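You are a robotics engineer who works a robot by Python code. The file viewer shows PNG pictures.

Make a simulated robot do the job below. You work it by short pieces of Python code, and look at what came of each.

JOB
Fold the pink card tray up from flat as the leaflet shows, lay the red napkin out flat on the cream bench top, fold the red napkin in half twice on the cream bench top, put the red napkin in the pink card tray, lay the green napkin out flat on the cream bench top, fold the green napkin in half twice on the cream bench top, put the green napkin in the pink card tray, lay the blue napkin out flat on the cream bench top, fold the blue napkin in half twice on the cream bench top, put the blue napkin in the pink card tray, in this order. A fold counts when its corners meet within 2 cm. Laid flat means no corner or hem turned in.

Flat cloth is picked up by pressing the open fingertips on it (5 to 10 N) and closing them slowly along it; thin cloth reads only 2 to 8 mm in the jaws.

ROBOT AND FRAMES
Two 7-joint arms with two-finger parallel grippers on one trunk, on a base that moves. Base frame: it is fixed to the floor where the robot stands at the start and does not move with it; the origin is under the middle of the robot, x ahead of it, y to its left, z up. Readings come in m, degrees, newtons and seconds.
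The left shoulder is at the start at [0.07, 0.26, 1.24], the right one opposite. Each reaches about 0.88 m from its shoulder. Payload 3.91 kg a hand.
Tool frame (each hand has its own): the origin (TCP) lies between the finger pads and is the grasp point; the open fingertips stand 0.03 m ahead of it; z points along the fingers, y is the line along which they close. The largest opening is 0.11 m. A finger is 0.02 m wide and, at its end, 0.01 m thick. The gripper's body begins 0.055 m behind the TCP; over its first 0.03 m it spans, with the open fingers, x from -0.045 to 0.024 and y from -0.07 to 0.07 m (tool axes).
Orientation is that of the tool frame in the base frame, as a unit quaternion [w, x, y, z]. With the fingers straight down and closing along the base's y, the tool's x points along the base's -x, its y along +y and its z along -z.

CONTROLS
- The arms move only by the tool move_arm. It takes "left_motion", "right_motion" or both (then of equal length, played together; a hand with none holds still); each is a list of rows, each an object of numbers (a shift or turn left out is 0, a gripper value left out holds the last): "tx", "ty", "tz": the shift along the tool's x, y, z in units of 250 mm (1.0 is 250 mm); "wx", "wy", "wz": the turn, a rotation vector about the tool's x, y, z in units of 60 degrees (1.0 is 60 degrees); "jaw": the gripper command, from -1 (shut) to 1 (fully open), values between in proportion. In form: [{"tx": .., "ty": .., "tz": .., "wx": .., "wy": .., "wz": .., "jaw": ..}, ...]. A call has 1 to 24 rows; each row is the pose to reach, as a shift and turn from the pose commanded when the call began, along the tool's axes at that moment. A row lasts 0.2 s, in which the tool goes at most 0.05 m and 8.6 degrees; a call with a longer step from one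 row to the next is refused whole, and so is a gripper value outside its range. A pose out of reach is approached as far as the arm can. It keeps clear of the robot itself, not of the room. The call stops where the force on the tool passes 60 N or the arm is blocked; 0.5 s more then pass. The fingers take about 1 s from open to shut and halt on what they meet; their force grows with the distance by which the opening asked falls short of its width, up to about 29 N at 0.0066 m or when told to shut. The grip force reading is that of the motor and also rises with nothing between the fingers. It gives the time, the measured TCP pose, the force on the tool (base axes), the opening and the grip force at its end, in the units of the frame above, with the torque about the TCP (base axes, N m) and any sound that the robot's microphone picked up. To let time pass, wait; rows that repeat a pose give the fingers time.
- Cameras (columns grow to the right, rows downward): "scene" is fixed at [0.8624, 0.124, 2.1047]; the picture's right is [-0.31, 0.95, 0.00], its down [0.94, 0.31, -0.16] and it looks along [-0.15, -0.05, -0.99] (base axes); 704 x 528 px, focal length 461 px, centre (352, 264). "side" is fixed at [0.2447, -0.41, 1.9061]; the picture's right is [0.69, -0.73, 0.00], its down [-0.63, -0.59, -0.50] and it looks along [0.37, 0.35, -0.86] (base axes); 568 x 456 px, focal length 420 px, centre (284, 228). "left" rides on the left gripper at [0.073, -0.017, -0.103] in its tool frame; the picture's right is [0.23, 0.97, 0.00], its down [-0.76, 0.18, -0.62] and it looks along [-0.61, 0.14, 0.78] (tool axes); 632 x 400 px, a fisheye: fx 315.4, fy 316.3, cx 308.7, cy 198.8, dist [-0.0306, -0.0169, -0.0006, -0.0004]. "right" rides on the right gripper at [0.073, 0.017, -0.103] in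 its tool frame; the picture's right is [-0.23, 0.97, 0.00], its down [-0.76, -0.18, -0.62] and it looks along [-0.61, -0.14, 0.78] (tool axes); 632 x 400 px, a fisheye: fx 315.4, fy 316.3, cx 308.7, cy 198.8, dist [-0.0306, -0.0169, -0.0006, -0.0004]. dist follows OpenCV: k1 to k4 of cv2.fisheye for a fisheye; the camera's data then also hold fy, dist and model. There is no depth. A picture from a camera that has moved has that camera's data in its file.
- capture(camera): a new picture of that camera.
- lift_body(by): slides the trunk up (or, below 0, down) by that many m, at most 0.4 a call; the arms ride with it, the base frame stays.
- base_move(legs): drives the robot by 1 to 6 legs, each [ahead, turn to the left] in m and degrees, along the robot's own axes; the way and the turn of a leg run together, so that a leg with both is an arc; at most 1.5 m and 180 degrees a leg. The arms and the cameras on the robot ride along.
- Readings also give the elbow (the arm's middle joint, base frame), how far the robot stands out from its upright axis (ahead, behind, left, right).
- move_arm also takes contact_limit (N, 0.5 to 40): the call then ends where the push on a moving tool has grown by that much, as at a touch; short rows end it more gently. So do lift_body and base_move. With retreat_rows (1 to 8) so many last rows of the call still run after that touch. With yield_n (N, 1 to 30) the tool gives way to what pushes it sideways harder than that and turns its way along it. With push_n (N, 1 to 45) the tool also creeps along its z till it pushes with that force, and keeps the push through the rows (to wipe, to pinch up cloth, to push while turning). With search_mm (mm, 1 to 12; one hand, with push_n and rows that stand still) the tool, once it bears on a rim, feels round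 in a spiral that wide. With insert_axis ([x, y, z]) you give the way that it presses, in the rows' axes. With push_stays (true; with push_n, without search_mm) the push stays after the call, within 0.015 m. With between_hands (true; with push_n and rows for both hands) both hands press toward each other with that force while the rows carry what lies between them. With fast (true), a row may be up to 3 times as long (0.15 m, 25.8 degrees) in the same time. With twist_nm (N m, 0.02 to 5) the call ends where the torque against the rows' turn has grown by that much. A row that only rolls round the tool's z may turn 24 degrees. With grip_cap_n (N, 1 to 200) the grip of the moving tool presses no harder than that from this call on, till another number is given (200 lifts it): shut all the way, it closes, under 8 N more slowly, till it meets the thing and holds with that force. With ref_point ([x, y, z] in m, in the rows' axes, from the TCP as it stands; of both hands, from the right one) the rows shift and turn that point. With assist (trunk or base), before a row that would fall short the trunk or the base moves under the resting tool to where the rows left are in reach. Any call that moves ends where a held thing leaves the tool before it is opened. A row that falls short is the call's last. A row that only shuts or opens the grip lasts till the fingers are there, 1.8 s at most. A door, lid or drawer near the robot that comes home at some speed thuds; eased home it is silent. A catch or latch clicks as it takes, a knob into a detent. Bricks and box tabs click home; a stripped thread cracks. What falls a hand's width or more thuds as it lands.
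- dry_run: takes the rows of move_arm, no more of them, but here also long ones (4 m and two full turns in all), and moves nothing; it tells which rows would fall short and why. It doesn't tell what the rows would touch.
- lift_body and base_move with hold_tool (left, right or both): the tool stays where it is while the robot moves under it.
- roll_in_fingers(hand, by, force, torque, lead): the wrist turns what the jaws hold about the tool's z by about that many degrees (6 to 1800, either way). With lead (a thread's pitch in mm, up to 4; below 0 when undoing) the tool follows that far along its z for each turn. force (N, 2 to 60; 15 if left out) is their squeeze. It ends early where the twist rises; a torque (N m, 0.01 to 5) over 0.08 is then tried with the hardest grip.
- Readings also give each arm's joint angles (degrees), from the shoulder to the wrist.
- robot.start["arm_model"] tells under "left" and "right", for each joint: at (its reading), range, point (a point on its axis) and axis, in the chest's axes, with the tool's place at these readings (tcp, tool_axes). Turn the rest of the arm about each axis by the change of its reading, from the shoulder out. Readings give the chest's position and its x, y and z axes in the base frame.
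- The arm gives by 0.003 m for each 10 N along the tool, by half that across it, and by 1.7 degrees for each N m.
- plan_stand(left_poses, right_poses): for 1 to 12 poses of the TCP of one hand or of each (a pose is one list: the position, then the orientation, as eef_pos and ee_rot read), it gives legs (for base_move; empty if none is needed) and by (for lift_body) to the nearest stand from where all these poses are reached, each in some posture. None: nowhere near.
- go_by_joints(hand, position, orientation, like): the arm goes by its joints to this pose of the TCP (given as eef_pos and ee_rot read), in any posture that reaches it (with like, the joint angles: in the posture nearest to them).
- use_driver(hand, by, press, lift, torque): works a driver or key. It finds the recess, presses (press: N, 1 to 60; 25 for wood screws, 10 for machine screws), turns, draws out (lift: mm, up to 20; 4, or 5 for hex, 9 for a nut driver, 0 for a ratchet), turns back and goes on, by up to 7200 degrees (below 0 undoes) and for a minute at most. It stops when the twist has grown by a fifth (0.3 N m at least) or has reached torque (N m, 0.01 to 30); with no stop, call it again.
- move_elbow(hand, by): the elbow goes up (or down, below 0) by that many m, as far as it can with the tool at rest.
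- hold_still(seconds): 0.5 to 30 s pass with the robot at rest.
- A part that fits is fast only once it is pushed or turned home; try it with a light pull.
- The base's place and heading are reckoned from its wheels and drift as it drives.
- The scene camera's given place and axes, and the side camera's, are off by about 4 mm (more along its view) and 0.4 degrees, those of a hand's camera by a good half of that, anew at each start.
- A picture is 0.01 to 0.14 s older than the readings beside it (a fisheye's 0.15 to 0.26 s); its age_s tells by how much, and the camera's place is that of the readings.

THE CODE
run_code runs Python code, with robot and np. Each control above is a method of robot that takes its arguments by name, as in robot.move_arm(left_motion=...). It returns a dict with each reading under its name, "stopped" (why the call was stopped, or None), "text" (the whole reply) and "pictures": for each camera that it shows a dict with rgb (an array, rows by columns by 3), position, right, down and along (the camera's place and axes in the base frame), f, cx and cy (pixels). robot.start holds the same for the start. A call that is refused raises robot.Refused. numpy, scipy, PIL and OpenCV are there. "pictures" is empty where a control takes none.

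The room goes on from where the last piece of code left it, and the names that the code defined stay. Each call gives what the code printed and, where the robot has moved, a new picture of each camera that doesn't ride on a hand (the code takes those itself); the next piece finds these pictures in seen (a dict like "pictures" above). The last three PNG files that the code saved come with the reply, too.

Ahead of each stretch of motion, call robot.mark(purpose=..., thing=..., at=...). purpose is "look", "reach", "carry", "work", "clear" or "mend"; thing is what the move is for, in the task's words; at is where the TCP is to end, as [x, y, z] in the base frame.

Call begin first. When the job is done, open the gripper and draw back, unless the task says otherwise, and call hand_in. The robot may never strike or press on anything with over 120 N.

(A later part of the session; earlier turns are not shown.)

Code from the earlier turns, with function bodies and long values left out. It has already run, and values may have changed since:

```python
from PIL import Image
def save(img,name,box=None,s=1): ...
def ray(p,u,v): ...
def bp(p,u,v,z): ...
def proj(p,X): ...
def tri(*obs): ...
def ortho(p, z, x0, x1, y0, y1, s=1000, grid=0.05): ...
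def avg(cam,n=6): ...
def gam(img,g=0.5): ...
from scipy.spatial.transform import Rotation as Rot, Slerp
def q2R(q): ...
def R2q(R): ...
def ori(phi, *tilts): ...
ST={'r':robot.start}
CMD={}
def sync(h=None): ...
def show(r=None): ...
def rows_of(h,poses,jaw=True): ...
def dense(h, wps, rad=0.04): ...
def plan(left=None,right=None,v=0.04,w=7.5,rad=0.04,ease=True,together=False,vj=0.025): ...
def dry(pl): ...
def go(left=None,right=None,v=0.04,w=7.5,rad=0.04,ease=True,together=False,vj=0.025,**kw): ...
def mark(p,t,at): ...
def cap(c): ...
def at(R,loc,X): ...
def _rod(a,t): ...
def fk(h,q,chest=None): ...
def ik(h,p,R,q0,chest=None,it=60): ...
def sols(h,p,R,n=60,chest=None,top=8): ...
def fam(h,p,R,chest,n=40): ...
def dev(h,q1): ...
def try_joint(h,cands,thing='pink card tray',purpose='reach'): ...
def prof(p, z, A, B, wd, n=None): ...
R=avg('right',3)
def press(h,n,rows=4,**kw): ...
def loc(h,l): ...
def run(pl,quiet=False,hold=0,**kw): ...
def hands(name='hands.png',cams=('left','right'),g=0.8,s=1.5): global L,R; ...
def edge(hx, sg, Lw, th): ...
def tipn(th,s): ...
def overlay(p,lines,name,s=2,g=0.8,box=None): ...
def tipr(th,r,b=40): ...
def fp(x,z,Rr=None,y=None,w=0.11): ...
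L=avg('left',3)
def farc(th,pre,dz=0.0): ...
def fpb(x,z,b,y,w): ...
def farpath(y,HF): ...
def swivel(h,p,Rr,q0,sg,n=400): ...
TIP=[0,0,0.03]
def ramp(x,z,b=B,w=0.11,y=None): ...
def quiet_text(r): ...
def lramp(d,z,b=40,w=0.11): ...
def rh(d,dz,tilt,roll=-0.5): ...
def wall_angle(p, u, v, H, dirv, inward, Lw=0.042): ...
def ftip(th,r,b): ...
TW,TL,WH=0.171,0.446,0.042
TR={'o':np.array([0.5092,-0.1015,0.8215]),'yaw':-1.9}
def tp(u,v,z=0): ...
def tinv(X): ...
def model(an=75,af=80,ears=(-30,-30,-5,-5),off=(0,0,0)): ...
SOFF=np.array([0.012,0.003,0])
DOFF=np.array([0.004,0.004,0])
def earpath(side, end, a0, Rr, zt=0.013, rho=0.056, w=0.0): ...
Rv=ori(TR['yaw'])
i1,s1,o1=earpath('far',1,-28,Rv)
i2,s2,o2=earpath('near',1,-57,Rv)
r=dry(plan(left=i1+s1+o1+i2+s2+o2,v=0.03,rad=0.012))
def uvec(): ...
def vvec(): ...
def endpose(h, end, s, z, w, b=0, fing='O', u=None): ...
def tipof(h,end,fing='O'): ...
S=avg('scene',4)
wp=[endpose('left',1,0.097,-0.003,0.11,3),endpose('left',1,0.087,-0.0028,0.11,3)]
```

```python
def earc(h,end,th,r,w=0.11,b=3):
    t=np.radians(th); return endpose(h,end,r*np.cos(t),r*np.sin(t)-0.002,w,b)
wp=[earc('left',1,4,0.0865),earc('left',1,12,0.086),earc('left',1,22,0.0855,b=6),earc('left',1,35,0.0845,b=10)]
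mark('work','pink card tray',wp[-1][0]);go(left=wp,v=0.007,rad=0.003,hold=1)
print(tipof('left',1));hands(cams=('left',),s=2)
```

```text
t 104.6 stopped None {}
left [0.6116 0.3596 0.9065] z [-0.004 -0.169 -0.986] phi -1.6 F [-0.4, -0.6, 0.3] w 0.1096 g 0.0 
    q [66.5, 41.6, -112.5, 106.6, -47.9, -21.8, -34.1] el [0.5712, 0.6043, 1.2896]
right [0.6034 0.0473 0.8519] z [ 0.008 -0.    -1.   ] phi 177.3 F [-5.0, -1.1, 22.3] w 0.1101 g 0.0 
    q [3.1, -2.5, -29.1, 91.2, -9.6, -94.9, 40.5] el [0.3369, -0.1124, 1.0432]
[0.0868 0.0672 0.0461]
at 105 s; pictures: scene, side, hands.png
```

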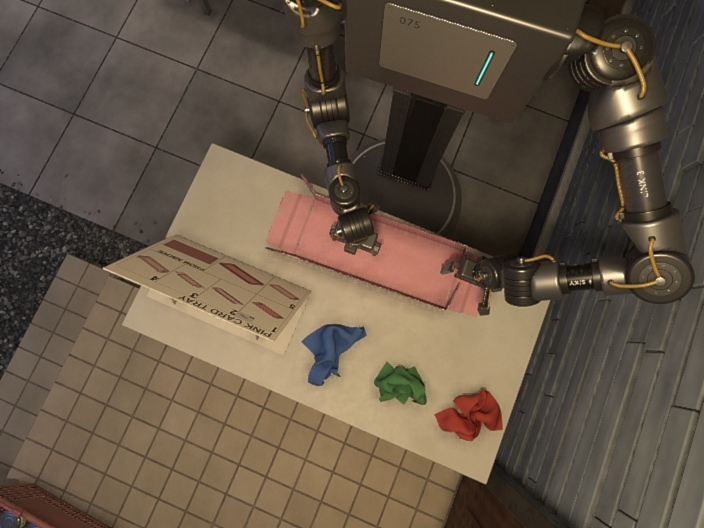

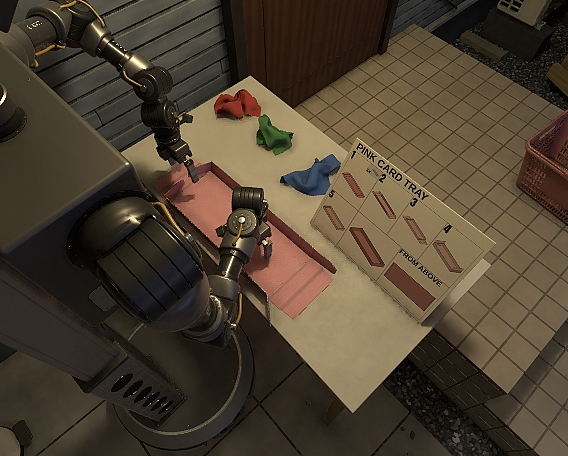

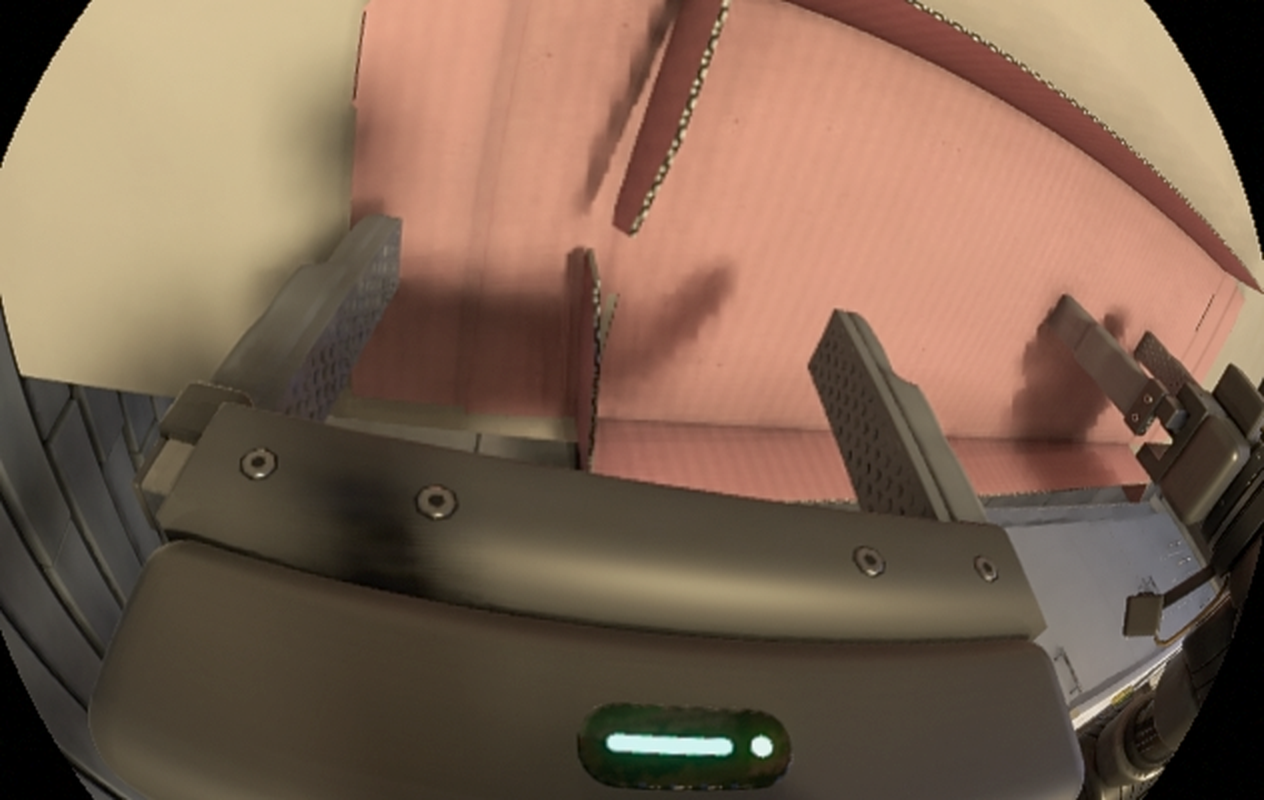

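```python
for uv in [(357,110),(351,210)]: print('tip edge',tinv(bp(L,uv[0]/2,uv[1]/2,0.8205))-[0,TL,0])
for uv in [(400,400),(520,418)]: print('side edge',tinv(bp(L,uv[0]/2,uv[1]/2,0.8215))-[0,TL,0])
for uv in [(100,385),(420,425)]: print('bench edge',bp(L,uv[0]/2,uv[1]/2,0.8195))
TR0=dict(TR);TR['o']=TR0['o']-0.043*uvec()
def spoon(h,end,uu,s,z,g,w=0.0,phi=None):
    # upper (far) tip edge, middle between the fingers, at (uu, s, z); fingers lean forward by g
    Rr=ori(TR['yaw']+((0 if h=='left' else 180) if phi is None else phi),(vvec(),-g))
    sx=np.sign(Rr.apply([1,0,0])@uvec())
    return (at(Rr,[sx*0.01,0,0.03],tp(uu,(TL if end>0 else 0)+end*s,z)),Rr,w)
def lift_wp(h,end,g=40,r=0.066):
    out=[]
    for th in [0,15,30,45,60,75,88]:
        t=np.radians(th); out.append(spoon(h,end,0.015,r*np.cos(t)+0.002*np.sin(t)+0.011,r*np.sin(t)-0.002*np.cos(t)-0.012/np.tan(np.radians(g))-(0.002 if th==0 else 0),g))
    return out
sync('left')
for g in [40,35]:
    app=[spoon('left',1,0.03,0.085,0.06,15,0.04),spoon('left',1,-0.025,0.08,0.02,g-5),spoon('left',1,-0.015,0.077,-0.02,g)]
    dry(plan(left=app+lift_wp('left',1,g)+[spoon('left',1,0.095,0.015,0.075,0)],v=0.02,w=5,rad=0.01))
```

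```text
tip edge [ 0.1114  0.0883 -0.001 ]
tip edge [ 0.0782  0.088  -0.001 ]
side edge [0.0024 0.0686 0.    ]
side edge [-0.0024  0.0212  0.    ]
bench edge [0.5266 0.5552 0.8195]
bench edge [0.5144 0.4052 0.8195]
dry(29): every row is in reach
dry(28): every row is in reach
at 105 s; pictures: scene, side
```

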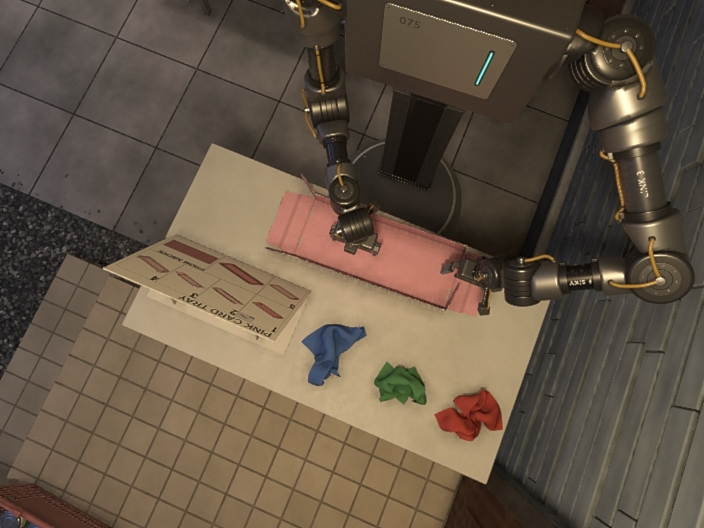

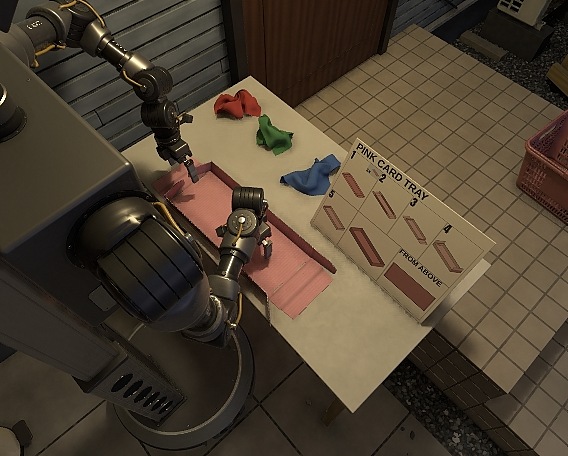

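```python
sync();G=40
pr=CMD['right'][0]-0.043*uvec()
app=[spoon('left',1,0.06,0.07,0.075,12,0.04),spoon('left',1,-0.025,0.08,0.03,G-5),spoon('left',1,-0.018,0.077,-0.02,G)]
mark('mend','pink card tray',app[-1][0]);go(left=app,right=[(pr,),(pr,),(pr,)],together=True,v=0.025,w=5,rad=0.02)
hands()
overlay(L,model(82,78,(-38,80,-5,82)),'h.png');overlay(R,model(82,78,(-38,80,-5,82)),'h2.png');
```

```text
>> the left forearm leant on something, up to 38 N | stops so far: 2, the hardest at 84 N | stopped in row 7 (left hand): the arm was blocked; the commanded pose is now the measured one
t 106.3 stopped stopped in row 7 (left hand): the arm was blocked; the commanded pose is now the measured one {}
left [0.5162 0.4142 0.916 ] z [ 0.246 -0.019 -0.969] phi -2.5 F [-0.8, 0.1, 0.3] w 0.0222 g 0.0 
    q [57.6, 52.4, -118.6, 127.2, -38.1, -58.6, -39.3] el [0.5083, 0.6606, 1.2747]
right [0.5651 0.0505 0.8522] z [ 0.016 -0.    -1.   ] phi 177.3 F [-0.5, 0.3, 0.5] w 0.1101 g 0.1 
    q [-1.2, 0.4, -33.6, 97.1, -8.4, -95.3, 43.8] el [0.3038, -0.1312, 1.0421]
at 106 s; pictures: scene, side, hands.png, h.png, h2.png
```

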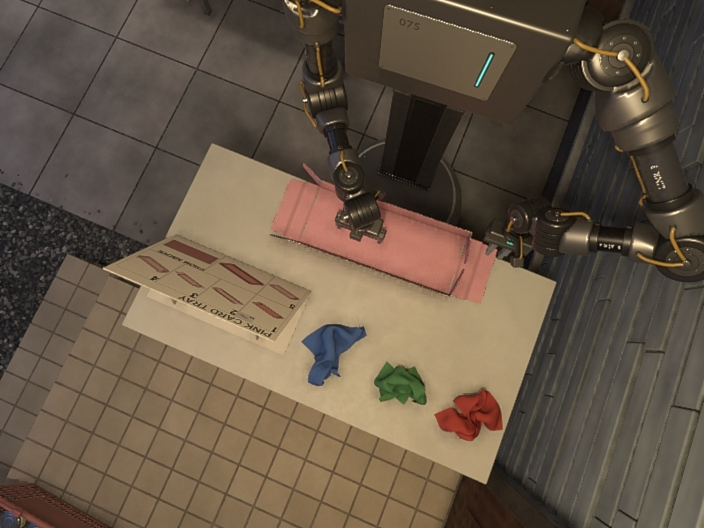

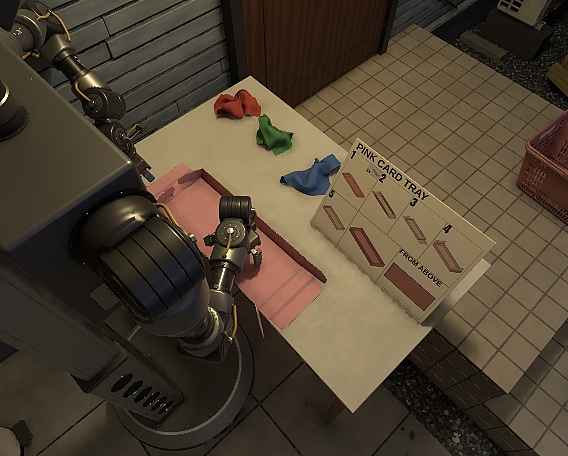

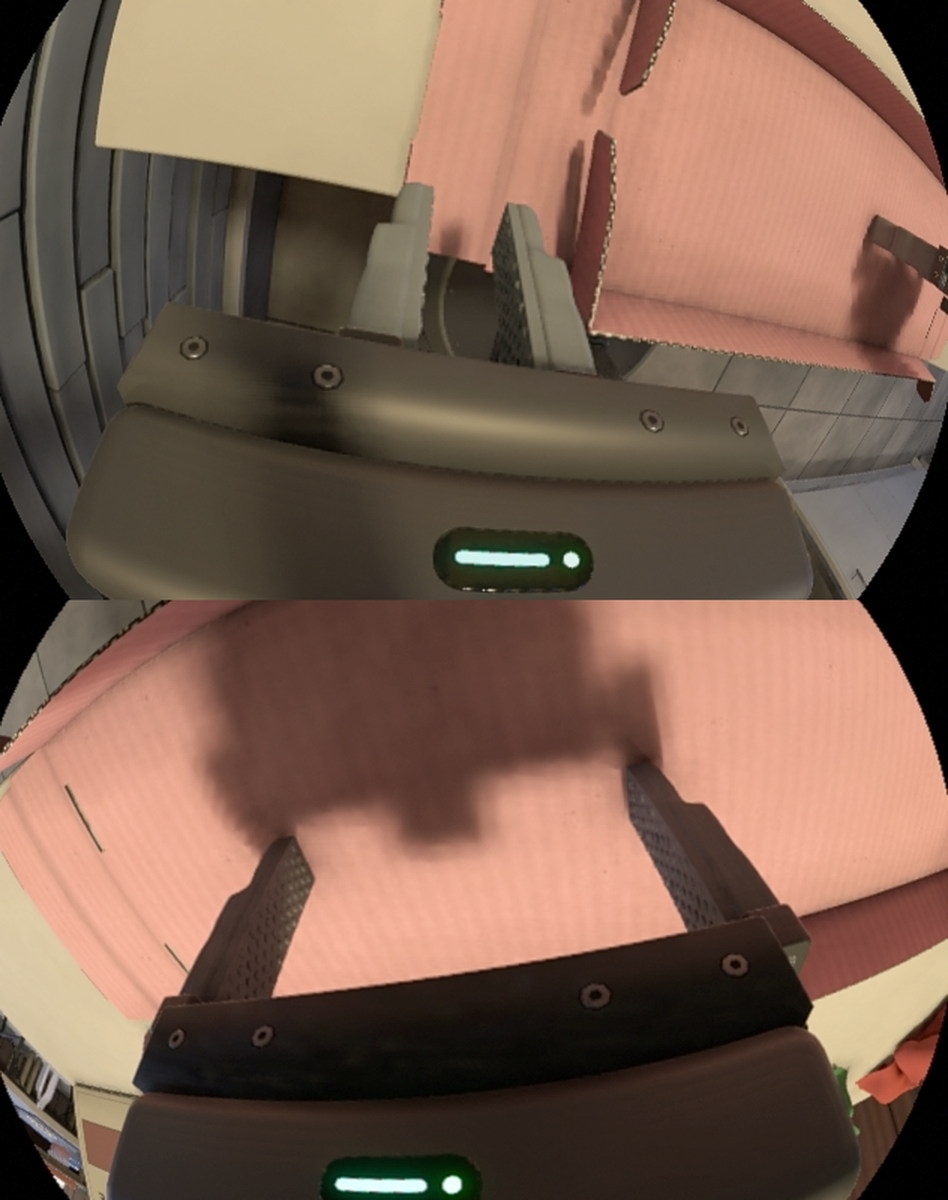

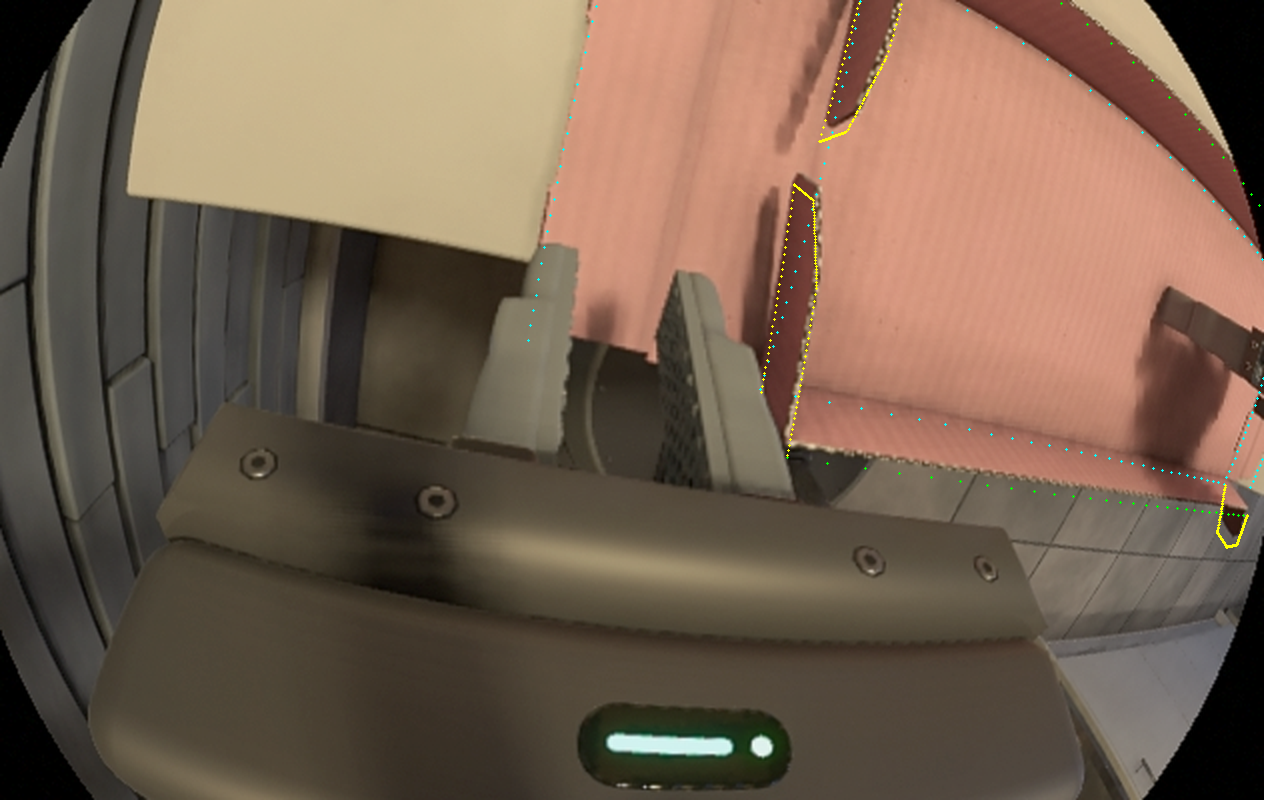

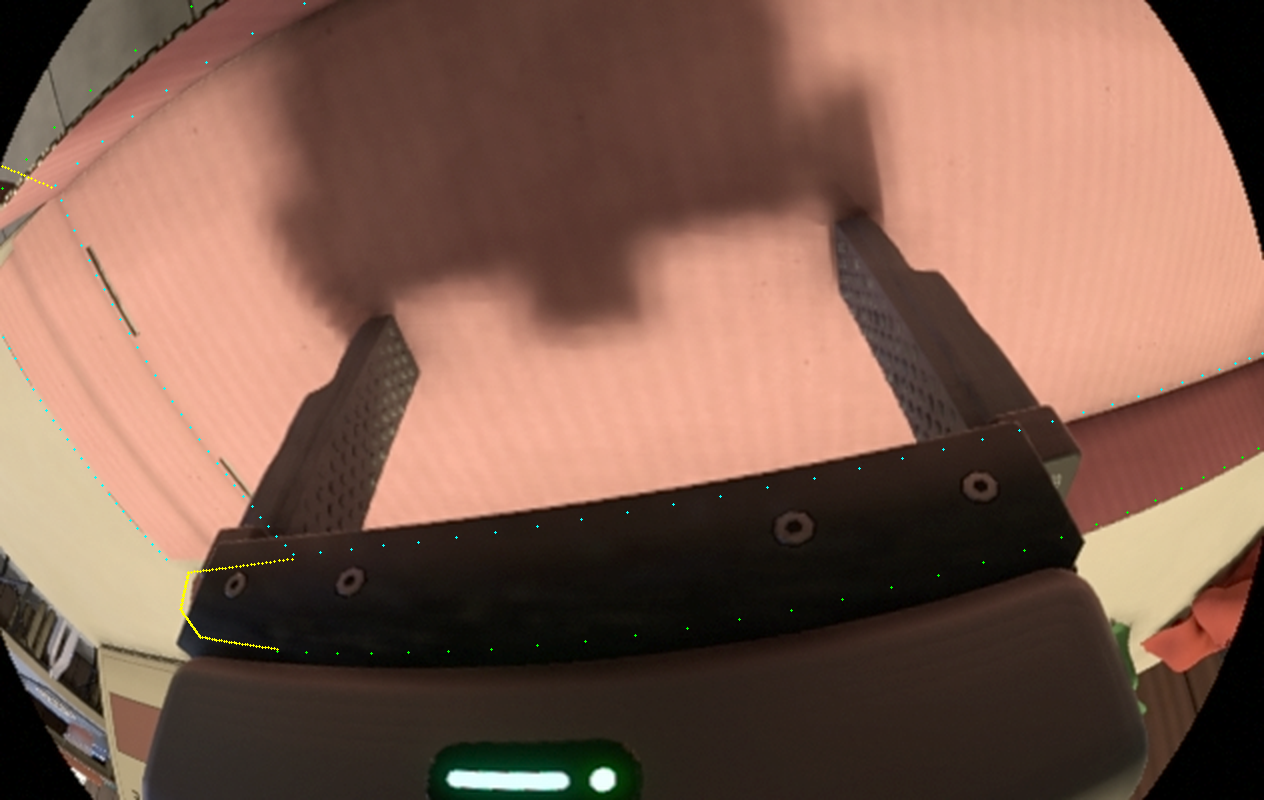

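```python
def quiet_text(r):
    return [l for l in r['text'].split('\n') if not l.startswith(('time','left_','right_','trunk tr','robot x','stands','chest','left joints','right joints','stops so far'))]
def elbow_max(pl,h='left'):
    c=np.array(ST['r']['chest position']);C=np.array(ST['r']['chest axes']).T;sh=c+C@np.array([0.07,0.26,0]);out=[]
    for p,Rr,w in pl[h]:
        wr=p-Rr.apply([0,0,0.19]);d=np.linalg.norm(wr-sh);n=(wr-sh)/d;a,b=0.38,0.311
        x=(d*d+a*a-b*b)/(2*d);rad=np.sqrt(max(a*a-x*x,0));out.append(sh[1]+x*n[1]+rad*np.sqrt(1-n[1]**2))
    return np.round(out,2)
def simik(pl,h):
    q=np.array(ST['r'][h+'_joint angles']);out=[]
    for p,Rr,w in pl[h]:
        q,ok=ik(h,p,Rr,q);out.append(fk(h,q)[2][3][1])
    return np.round(out,2),q.round(0)
sync()
mark('mend','pink card tray',CMD['right'][0]);press('right',16,rows=3,push_stays=True)
r0=robot.dry_run(left_motion=[{'tz':0.0}]);print(r0.keys())
pr=np.array([0.5313,-0.06,CMD['right'][0][2]]);Rr=Rot.from_euler('z',-2.7,degrees=True)*CMD['right'][1]
pl=plan(left=[([0.52,0.30,0.918],ori(-4.6,('y',-12)),0.0)],right=[(pr,Rr)],together=True,v=0.02)
print(elbow_max(pl),simik(pl,'left'));r=dry(pl)
if 'every row' in r['text']:
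    mark('mend','pink card tray',pr);run(pl);hands()
    a=ortho(L,0.8215,0.40,0.72,-0.35,0.4,1600);b=ortho(R,0.8215,0.40,0.72,-0.35,0.4,1600)
    Image.fromarray(np.vstack([np.array(a),np.array(b)])).save('o2.png')
```

```text
>> stops so far: 2, the hardest at 84 N
dict_keys(['stopped', 'text', 'every row is in reach', 'pictures'])
[0.69 0.67 0.66 0.65 0.64 0.62 0.61 0.6 ] (array([0.65, 0.62, 0.6 , 0.57, 0.54, 0.51, 0.49, 0.48]), array([  63.,   21., -122.,  124.,  -74.,  -55.,   12.]))
dry(8): every row is in reach
t 109.8 stopped None {}
left [0.5199 0.2993 0.9198] z [ 0.211 -0.007 -0.978] phi -5.0 F [0.4, -0.2, -0.2] w 0.0222 g 0.0 
    q [63.5, 20.7, -121.8, 124.9, -73.7, -55.3, 12.7] el [0.6149, 0.4812, 1.2435]
right [ 0.5334 -0.0569  0.8524] z [ 0.022 -0.001 -1.   ] phi 174.7 F [1.5, 5.0, 15.8] w 0.1101 g 0.0 
    q [-12.7, 3.3, -16.0, 108.4, -9.9, -94.2, 30.4] el [0.2373, -0.1521, 1.044]
at 110 s; pictures: scene, side, hands.png, o2.png
```

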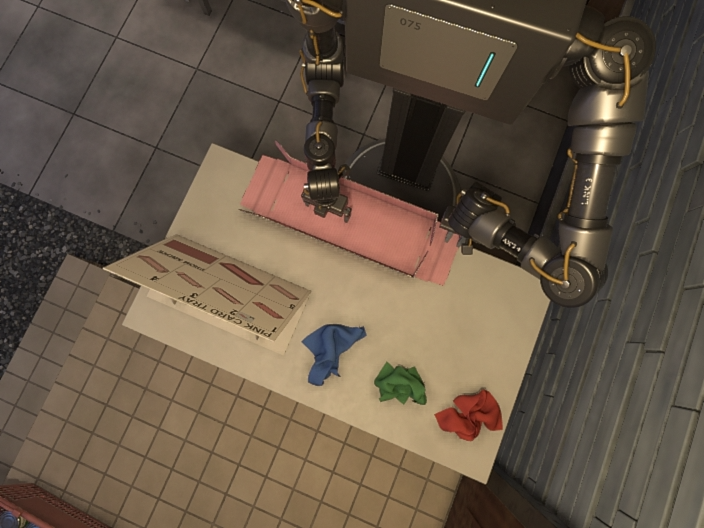

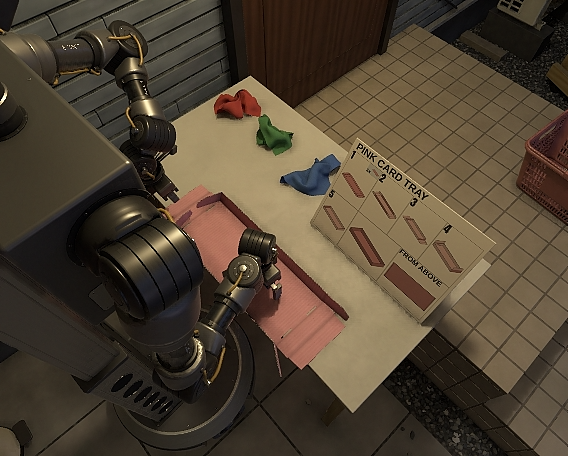

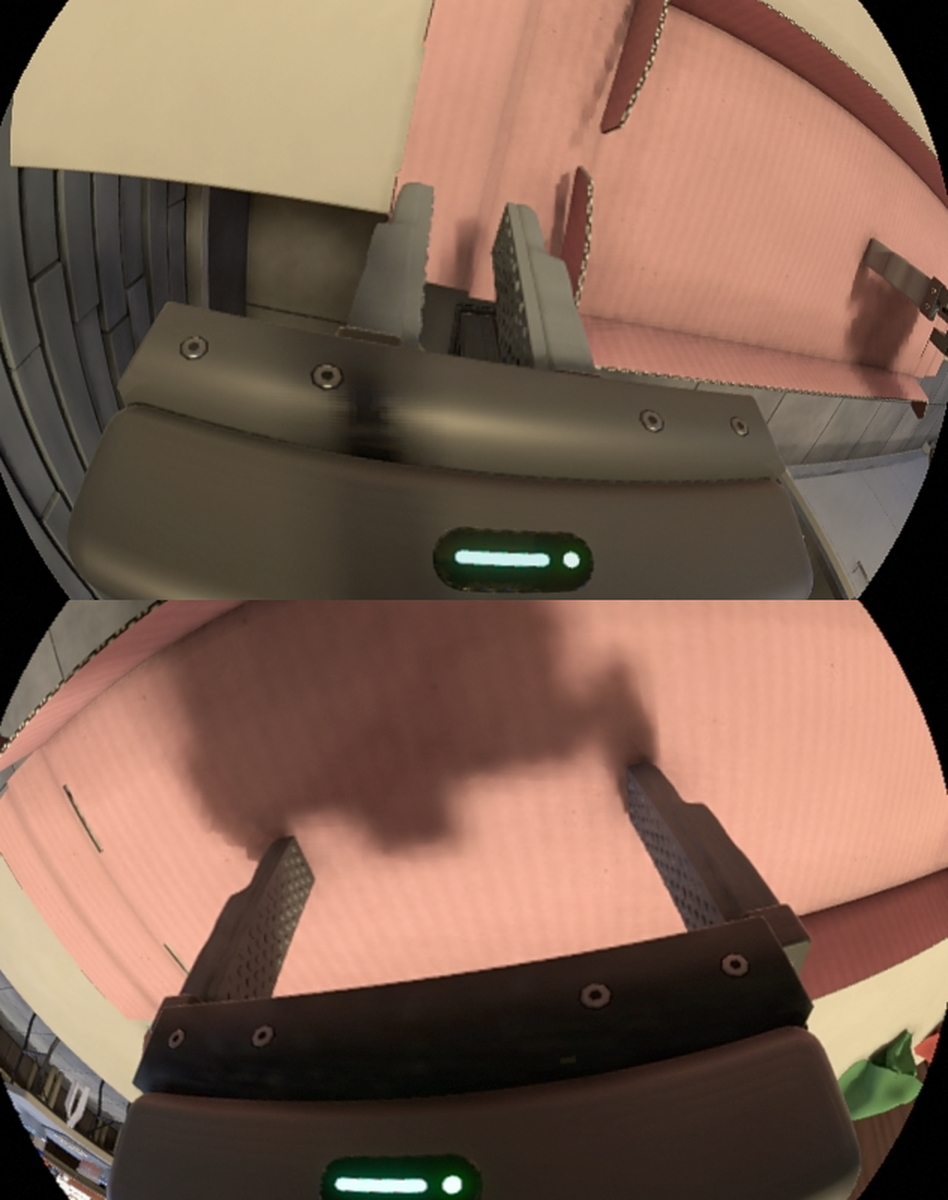

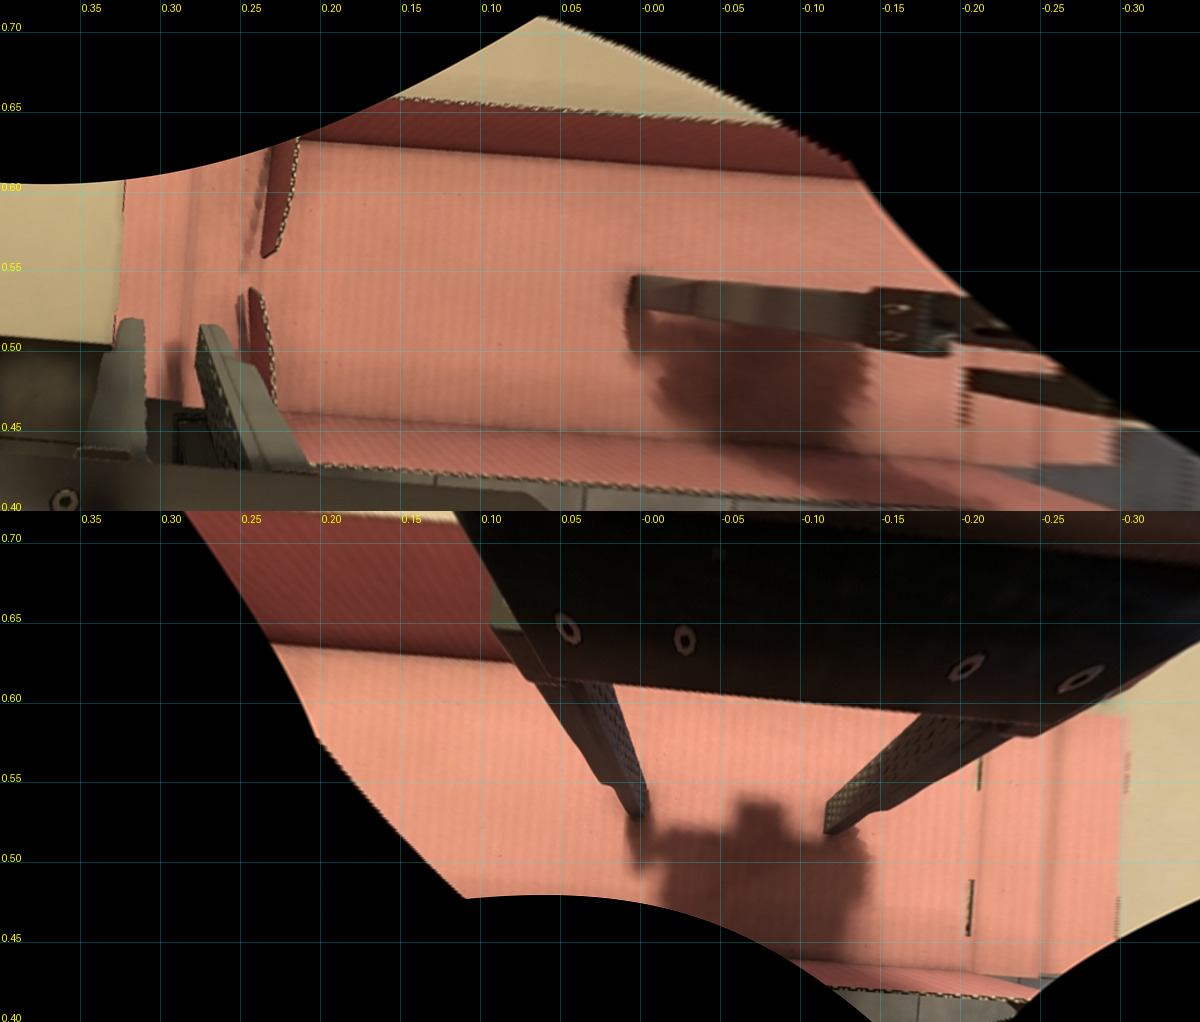

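```python
def setTR(corner,yaw,v=TL):
    TR['yaw']=yaw;TR['o']=np.array([0,0,0.8215]);TR['o']=np.array([corner[0],corner[1],0.8215])-v*vvec()
setTR([0.4638,0.2425],-4.25)
_sync=sync
def sync(h=None):
    for k in ([h] if h else ['left','right']):
        w=CMD[k][2]; mw=ST['r'][k+'_width']
        if ST['r']['stopped'] and abs(mw-w)>0.012 and ST['r'][k+'_finger_force']<3: w=mw
        CMD[k]=[np.array(ST['r'][k+'_eef_pos'],float),q2R(ST['r'][k+'_ee_rot']),w]
sync('left');CMD['left'][2]=0.0222
overlay(L,model(82,78,(-38,80,-5,82)),'h.png')
def chk(pl):
    if 'left' in pl:
        e,q=simik(pl,'left');print('left elbow y max %.2f (worst case %.2f)'%(e.max(),elbow_max(pl).max()),q)
    return 'every row' in dry(pl)['text']
for g in [40,35,30]:
    app=[spoon('left',1,-0.025,0.08,0.03,g-10),spoon('left',1,-0.018,0.077,-0.02,g)]
    print(g,end=' ');chk(plan(left=app+lift_wp('left',1,g)+[spoon('left',1,0.095,0.015,0.075,0)],v=0.02,w=5,rad=0.01))
```

```text
40 left elbow y max 0.48 (worst case 0.63) [  80.    9. -135.  116.  -50.  -28.    8.]
dry(25): left hand would fall short: row 4, 5, 6, 7, 8, 9, 10, 11, 12, 13, 14, 15, 16, 17, 18 (row 4: joint 3, 5 at its end (1 is at the shoulder); short by 0.018 m and 3.0 degrees; another posture of the arm reaches the last pose; with assist the robot looks for a place from which the rows are in reach)
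35 left elbow y max 0.48 (worst case 0.63) [  80.    8. -135.  116.  -50.  -28.    8.]
dry(24): left hand would fall short: row 4, 5, 6, 7, 8, 9, 10, 15 (row 4: joint 3, 5 at its end (1 is at the shoulder); short by 0.008 m and 1.0 degrees; another posture of the arm reaches the last pose; with assist the robot looks for a place from which the rows are in reach)
30 left elbow y max 0.54 (worst case 0.63) [ -10.  -10.   -7.  117.  -31. -111. -148.]
dry(22): left hand would fall short: row 5, 6, 7, 8, 10 (row 5: joint 3, 5 at its end (1 is at the shoulder); short by 0.01 m and 1.0 degrees; another posture of the arm reaches the last pose; with assist the robot looks for a place from which the rows are in reach)
at 110 s; pictures: scene, side, h.png
```

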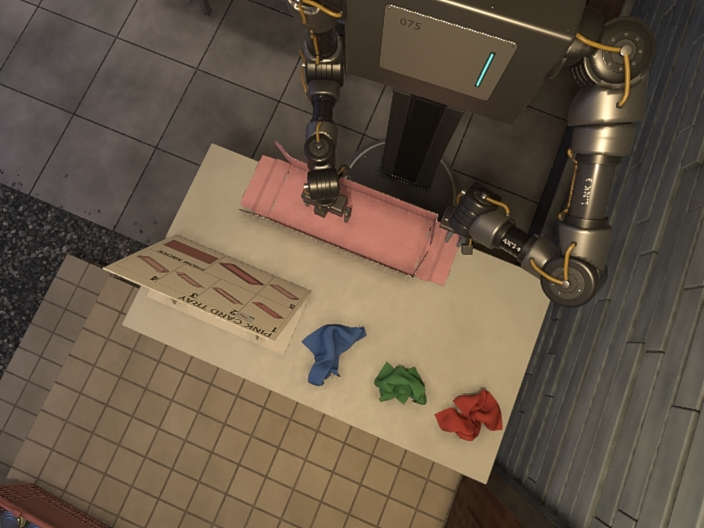

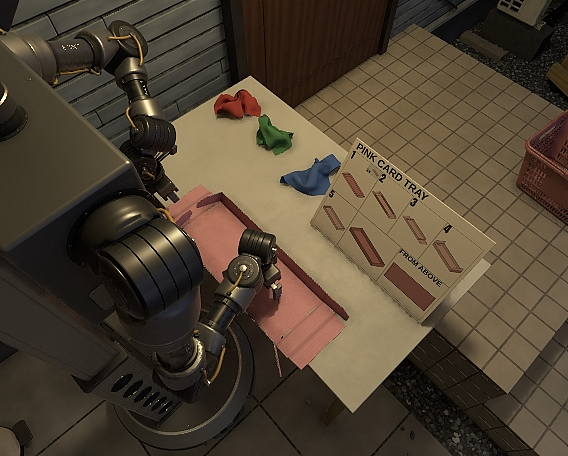

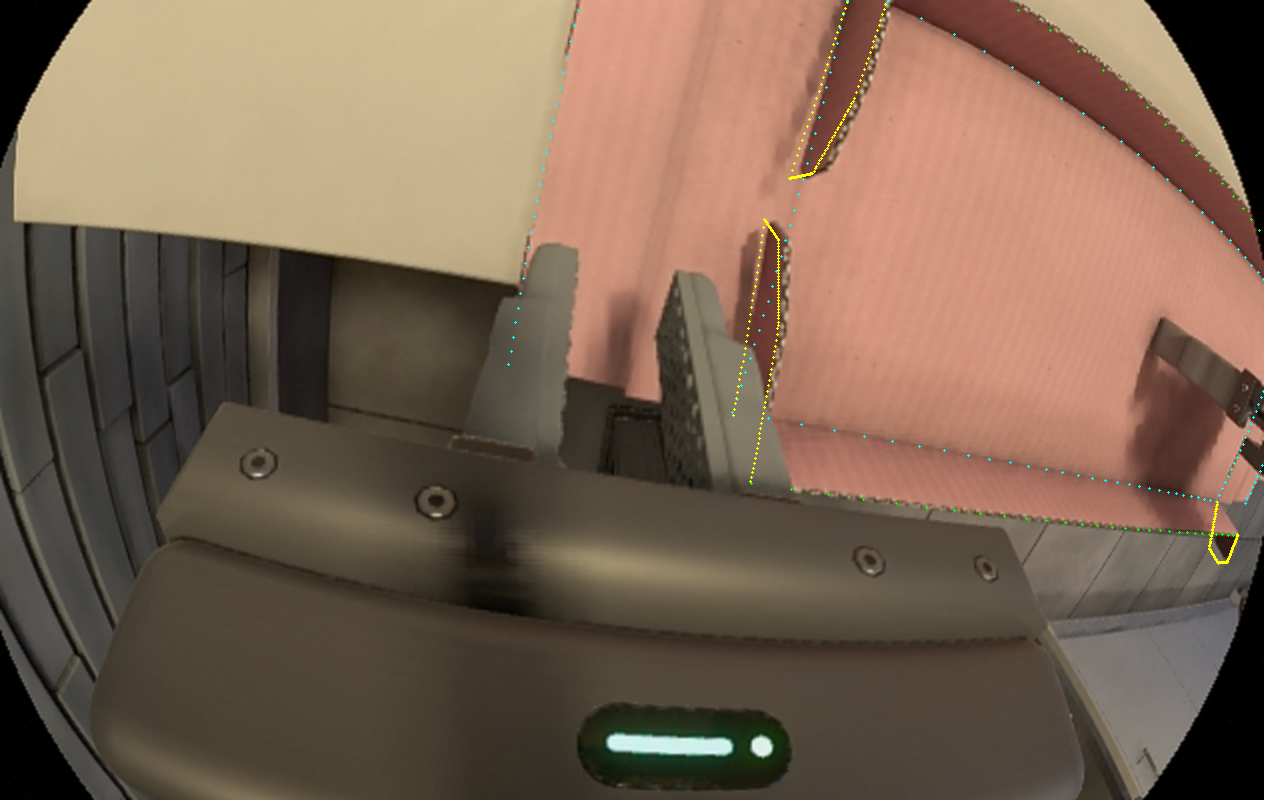

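```python
FT=0.009
def backpose(h,end,s,z,b,u,w=0.0):
    # tip's back edge of the inner finger at (s,z)
    Rr=ori(TR['yaw']+(0 if h=='left' else 180),(uvec(),-end*b))
    sgn=-np.sign(Rr.apply([0,1,0])@vvec())*end
    return (at(Rr,[0,sgn*(w/2+FT),0.03],tp(u,(TL if end>0 else 0)+end*s,z)),Rr,w)
def endlift(h,end,b0,u=0.014,Lf=0.089):
    out=[]
    for th,b,e in [(0,b0,0.014),(12,b0,0.014),(25,b0,0.014),(40,b0*.8,0.014),(55,b0*.5,0.014),(70,b0*.2,0.014)]:
        t=np.radians(th);E=np.array([Lf*np.cos(t)+0.002*np.sin(t),Lf*np.sin(t)-0.002*np.cos(t)])-e*np.array([np.sin(np.radians(b)),np.cos(np.radians(b))])
        out.append(backpose(h,end,E[0],E[1],b,u+max(0,th-40)*0.0012))
    return out
for b0 in [35,30,25]:
    app=[backpose('left',1,0.10,0.04,b0*.7,0.016),backpose('left',1,0.10,-0.015,b0,0.014)]
    print(b0,end=' ');pl=plan(left=app+endlift('left',1,b0)+[backpose('left',1,0.006,0.075,0,0.085)],v=0.02,w=5,rad=0.01);chk(pl);print(simik(pl,'left')[0])
```

```text
35 left elbow y max 0.67 (worst case 0.68) [  68.   17. -115.  115.  -69.  -32.    3.]
dry(21): every row is in reach
[0.52 0.57 0.61 0.64 0.66 0.67 0.67 0.67 0.66 0.66 0.66 0.67 0.66 0.65 0.63 0.6  0.56 0.52 0.49 0.47 0.46]
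30 left elbow y max 0.66 (worst case 0.68) [  68.   17. -115.  115.  -70.  -32.    3.]
dry(20): every row is in reach
[0.52 0.57 0.61 0.63 0.65 0.66 0.66 0.66 0.66 0.65 0.66 0.66 0.64 0.62 0.59 0.55 0.51 0.49 0.47 0.46]
25 left elbow y max 0.66 (worst case 0.68) [  68.   17. -115.  115.  -70.  -32.    3.]
dry(18): every row is in reach
[0.52 0.57 0.61 0.64 0.65 0.66 0.66 0.65 0.65 0.65 0.65 0.63 0.59 0.55 0.51 0.49 0.47 0.46]
at 110 s; pictures: scene, side
```

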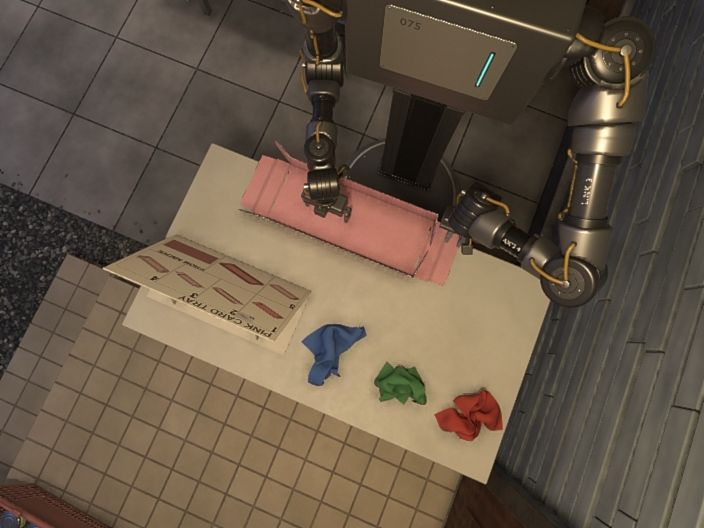

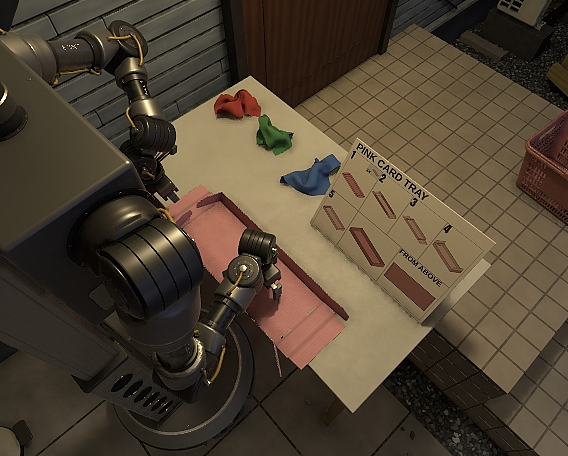

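```python
def spoon(h,end,uu,s,z,g,w=0.0,b=0):
    Rr=ori(TR['yaw']+(0 if h=='left' else 180),(uvec(),-end*b),(vvec(),-g))
    sx=np.sign(Rr.apply([1,0,0])@uvec())
    return (at(Rr,[sx*0.01,0,0.03],tp(uu,(TL if end>0 else 0)+end*s,z)),Rr,w)
def lift_wp(h,end,g=40,b=0,r=0.066,e=0.011):
    out=[]
    for th in [0,15,30,45,60,75,88]:
        t=np.radians(th); l=e/np.sin(np.radians(g))
        out.append(spoon(h,end,0.003+e,r*np.cos(t)+0.002*np.sin(t)+0.011-l*np.tan(np.radians(b)),r*np.sin(t)-0.002*np.cos(t)-e/np.tan(np.radians(g))-(0.002 if th==0 else 0),g,0,b))
    return out
for g,b in [(35,8),(35,14),(30,8),(30,14),(35,20)]:
    app=[spoon('left',1,-0.02,0.08,0.025,g-15,0,b),spoon('left',1,-0.016,0.074,-0.02,g,0,b)]
    print(g,b,end=' ');chk(plan(left=app+lift_wp('left',1,g,b)+[spoon('left',1,0.095,0.015,0.075,0)],v=0.02,w=5,rad=0.01))
```

```text
35 8 left elbow y max 0.58 (worst case 0.65) [   9.   18.  -59.  116.   50. -113. -172.]
dry(24): left hand would fall short: row 18 (row 18: joint 5, 7 at its end (1 is at the shoulder); short by 0.007 m and 3.0 degrees; another posture of the arm reaches the last pose; with assist the robot looks for a place from which the rows are in reach)
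35 14 left elbow y max 0.64 (worst case 0.66) [  -5.    5.  -29.  117.    6. -110. -159.]
dry(24): every row is in reach
30 8 left elbow y max 0.62 (worst case 0.65) [   9.   18.  -59.  116.   50. -113. -172.]
dry(23): every row is in reach
30 14 left elbow y max 0.65 (worst case 0.66) [ -10.  -12.   -4.  117.  -37. -111. -146.]
dry(23): every row is in reach
35 20 left elbow y max 0.66 (worst case 0.67) [ 57.  21. -99. 113. -84. -36.   0.]
dry(25): every row is in reach
at 110 s; pictures: scene, side
```

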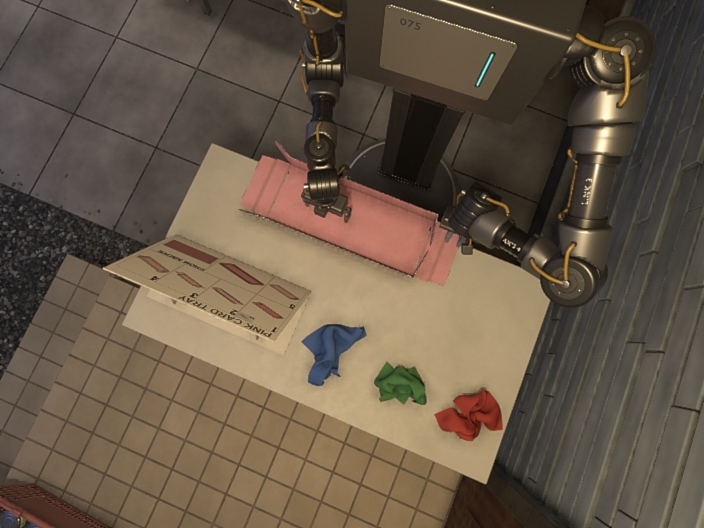

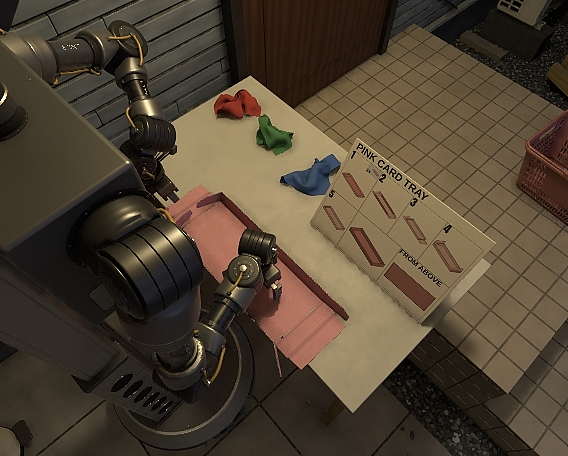

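```python
TRa=dict(TR)
for sh in [0.06,0.08,0.10]:
    TR['o']=TRa['o']-sh*vvec()
    for b0 in [28]:
        app=[backpose('left',1,0.10,0.04,b0*.7,0.016),backpose('left',1,0.10,-0.015,b0,0.014)]
        wl=app+endlift('left',1,b0)+[backpose('left',1,0.006,0.075,0,0.085),backpose('left',1,-0.035,0.05,0,0.085),backpose('left',1,-0.012,0.01,0,0.085)]
        pr=CMD['right'][0]-sh*vvec()
        print(sh,b0,end=' ');pl=plan(left=wl,right=[(pr,)]*len(wl),together=True,v=0.025,w=5,rad=0.01);chk(pl);print(simik(pl,'left')[0])
TR.update(TRa)
```

```text
0.06 28 left elbow y max 0.62 (worst case 0.65) [  60.    5. -116.   96.  -65.  -33.   -3.]
dry(21): every row is in reach
[0.51 0.55 0.58 0.6  0.61 0.62 0.62 0.62 0.62 0.62 0.6  0.56 0.52 0.48 0.44 0.41 0.38 0.36 0.37 0.38 0.38]
0.08 28 left elbow y max 0.61 (worst case 0.63) [  59.    2. -115.   94.  -66.  -32.   -2.]
dry(21): every row is in reach
[0.5  0.54 0.56 0.58 0.59 0.6  0.61 0.6  0.6  0.6  0.58 0.54 0.5  0.45 0.42 0.39 0.36 0.34 0.35 0.36 0.36]
0.1 28 left elbow y max 0.59 (worst case 0.62) [  59.   -0. -115.   91.  -66.  -31.   -2.]
dry(21): every row is in reach
[0.5  0.53 0.55 0.57 0.58 0.59 0.59 0.59 0.59 0.58 0.56 0.52 0.48 0.43 0.4  0.37 0.35 0.33 0.33 0.34 0.34]
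at 110 s; pictures: scene, side
```

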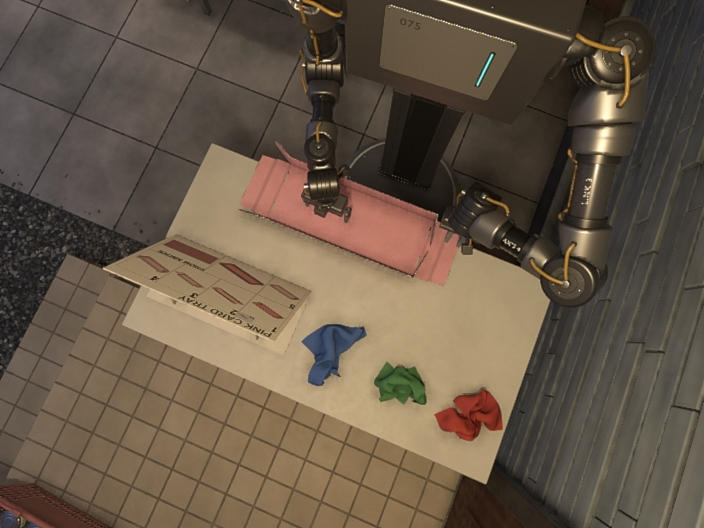

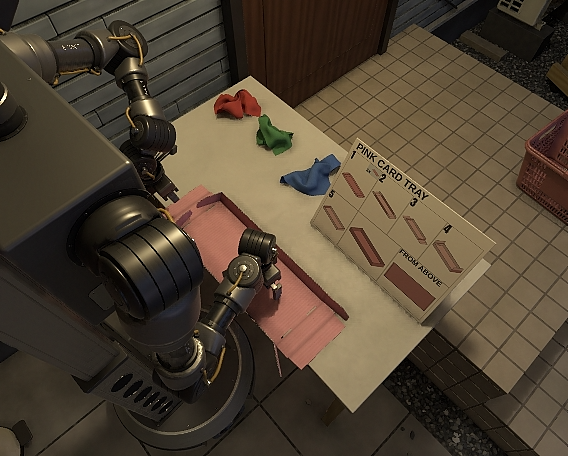

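```python
sh=0.09;TR['o']=TRa['o']-sh*vvec()
pr=CMD['right'][0]-sh*vvec()
wl=[backpose('left',1,0.125,0.055,15,0.025),backpose('left',1,0.105,0.012,30,0.013)]
pl=plan(left=wl,right=[(CMD['right'][0]-0.7*sh*vvec(),),(pr,)],together=True,v=0.02,w=5,rad=0.02)
if chk(pl):
    mark('reach','pink card tray',wl[-1][0]);run(pl);hands()
    overlay(L,model(82,78,(-38,80,-5,82)),'h.png')
    a=ortho(L,0.8215,0.40,0.62,0.05,0.4,3200,0.02);a.save('o2.png')
```

```text
left elbow y max 0.62 (worst case 0.64) [  44.   45. -111.  111.  -19.  -25.  -56.]
dry(9): every row is in reach
t 112.1 stopped None {}
left [0.4804 0.281  0.8544] z [-0.031 -0.494 -0.869] phi -3.7 F [0.4, 0.3, -0.4] w 0.0 g 22.4 
    q [43.7, 44.6, -110.4, 111.1, -19.8, -25.0, -55.6] el [0.4939, 0.6202, 1.2041]
right [ 0.5252 -0.1473  0.8518] z [ 0.018 -0.001 -1.   ] phi 174.6 F [-0.3, 4.9, 15.1] w 0.1099 g 0.0 
    q [-16.2, -2.6, 5.8, 110.8, -12.0, -93.4, 10.0] el [0.2132, -0.1249, 1.0475]
at 112 s; pictures: scene, side, hands.png, h.png, o2.png
```

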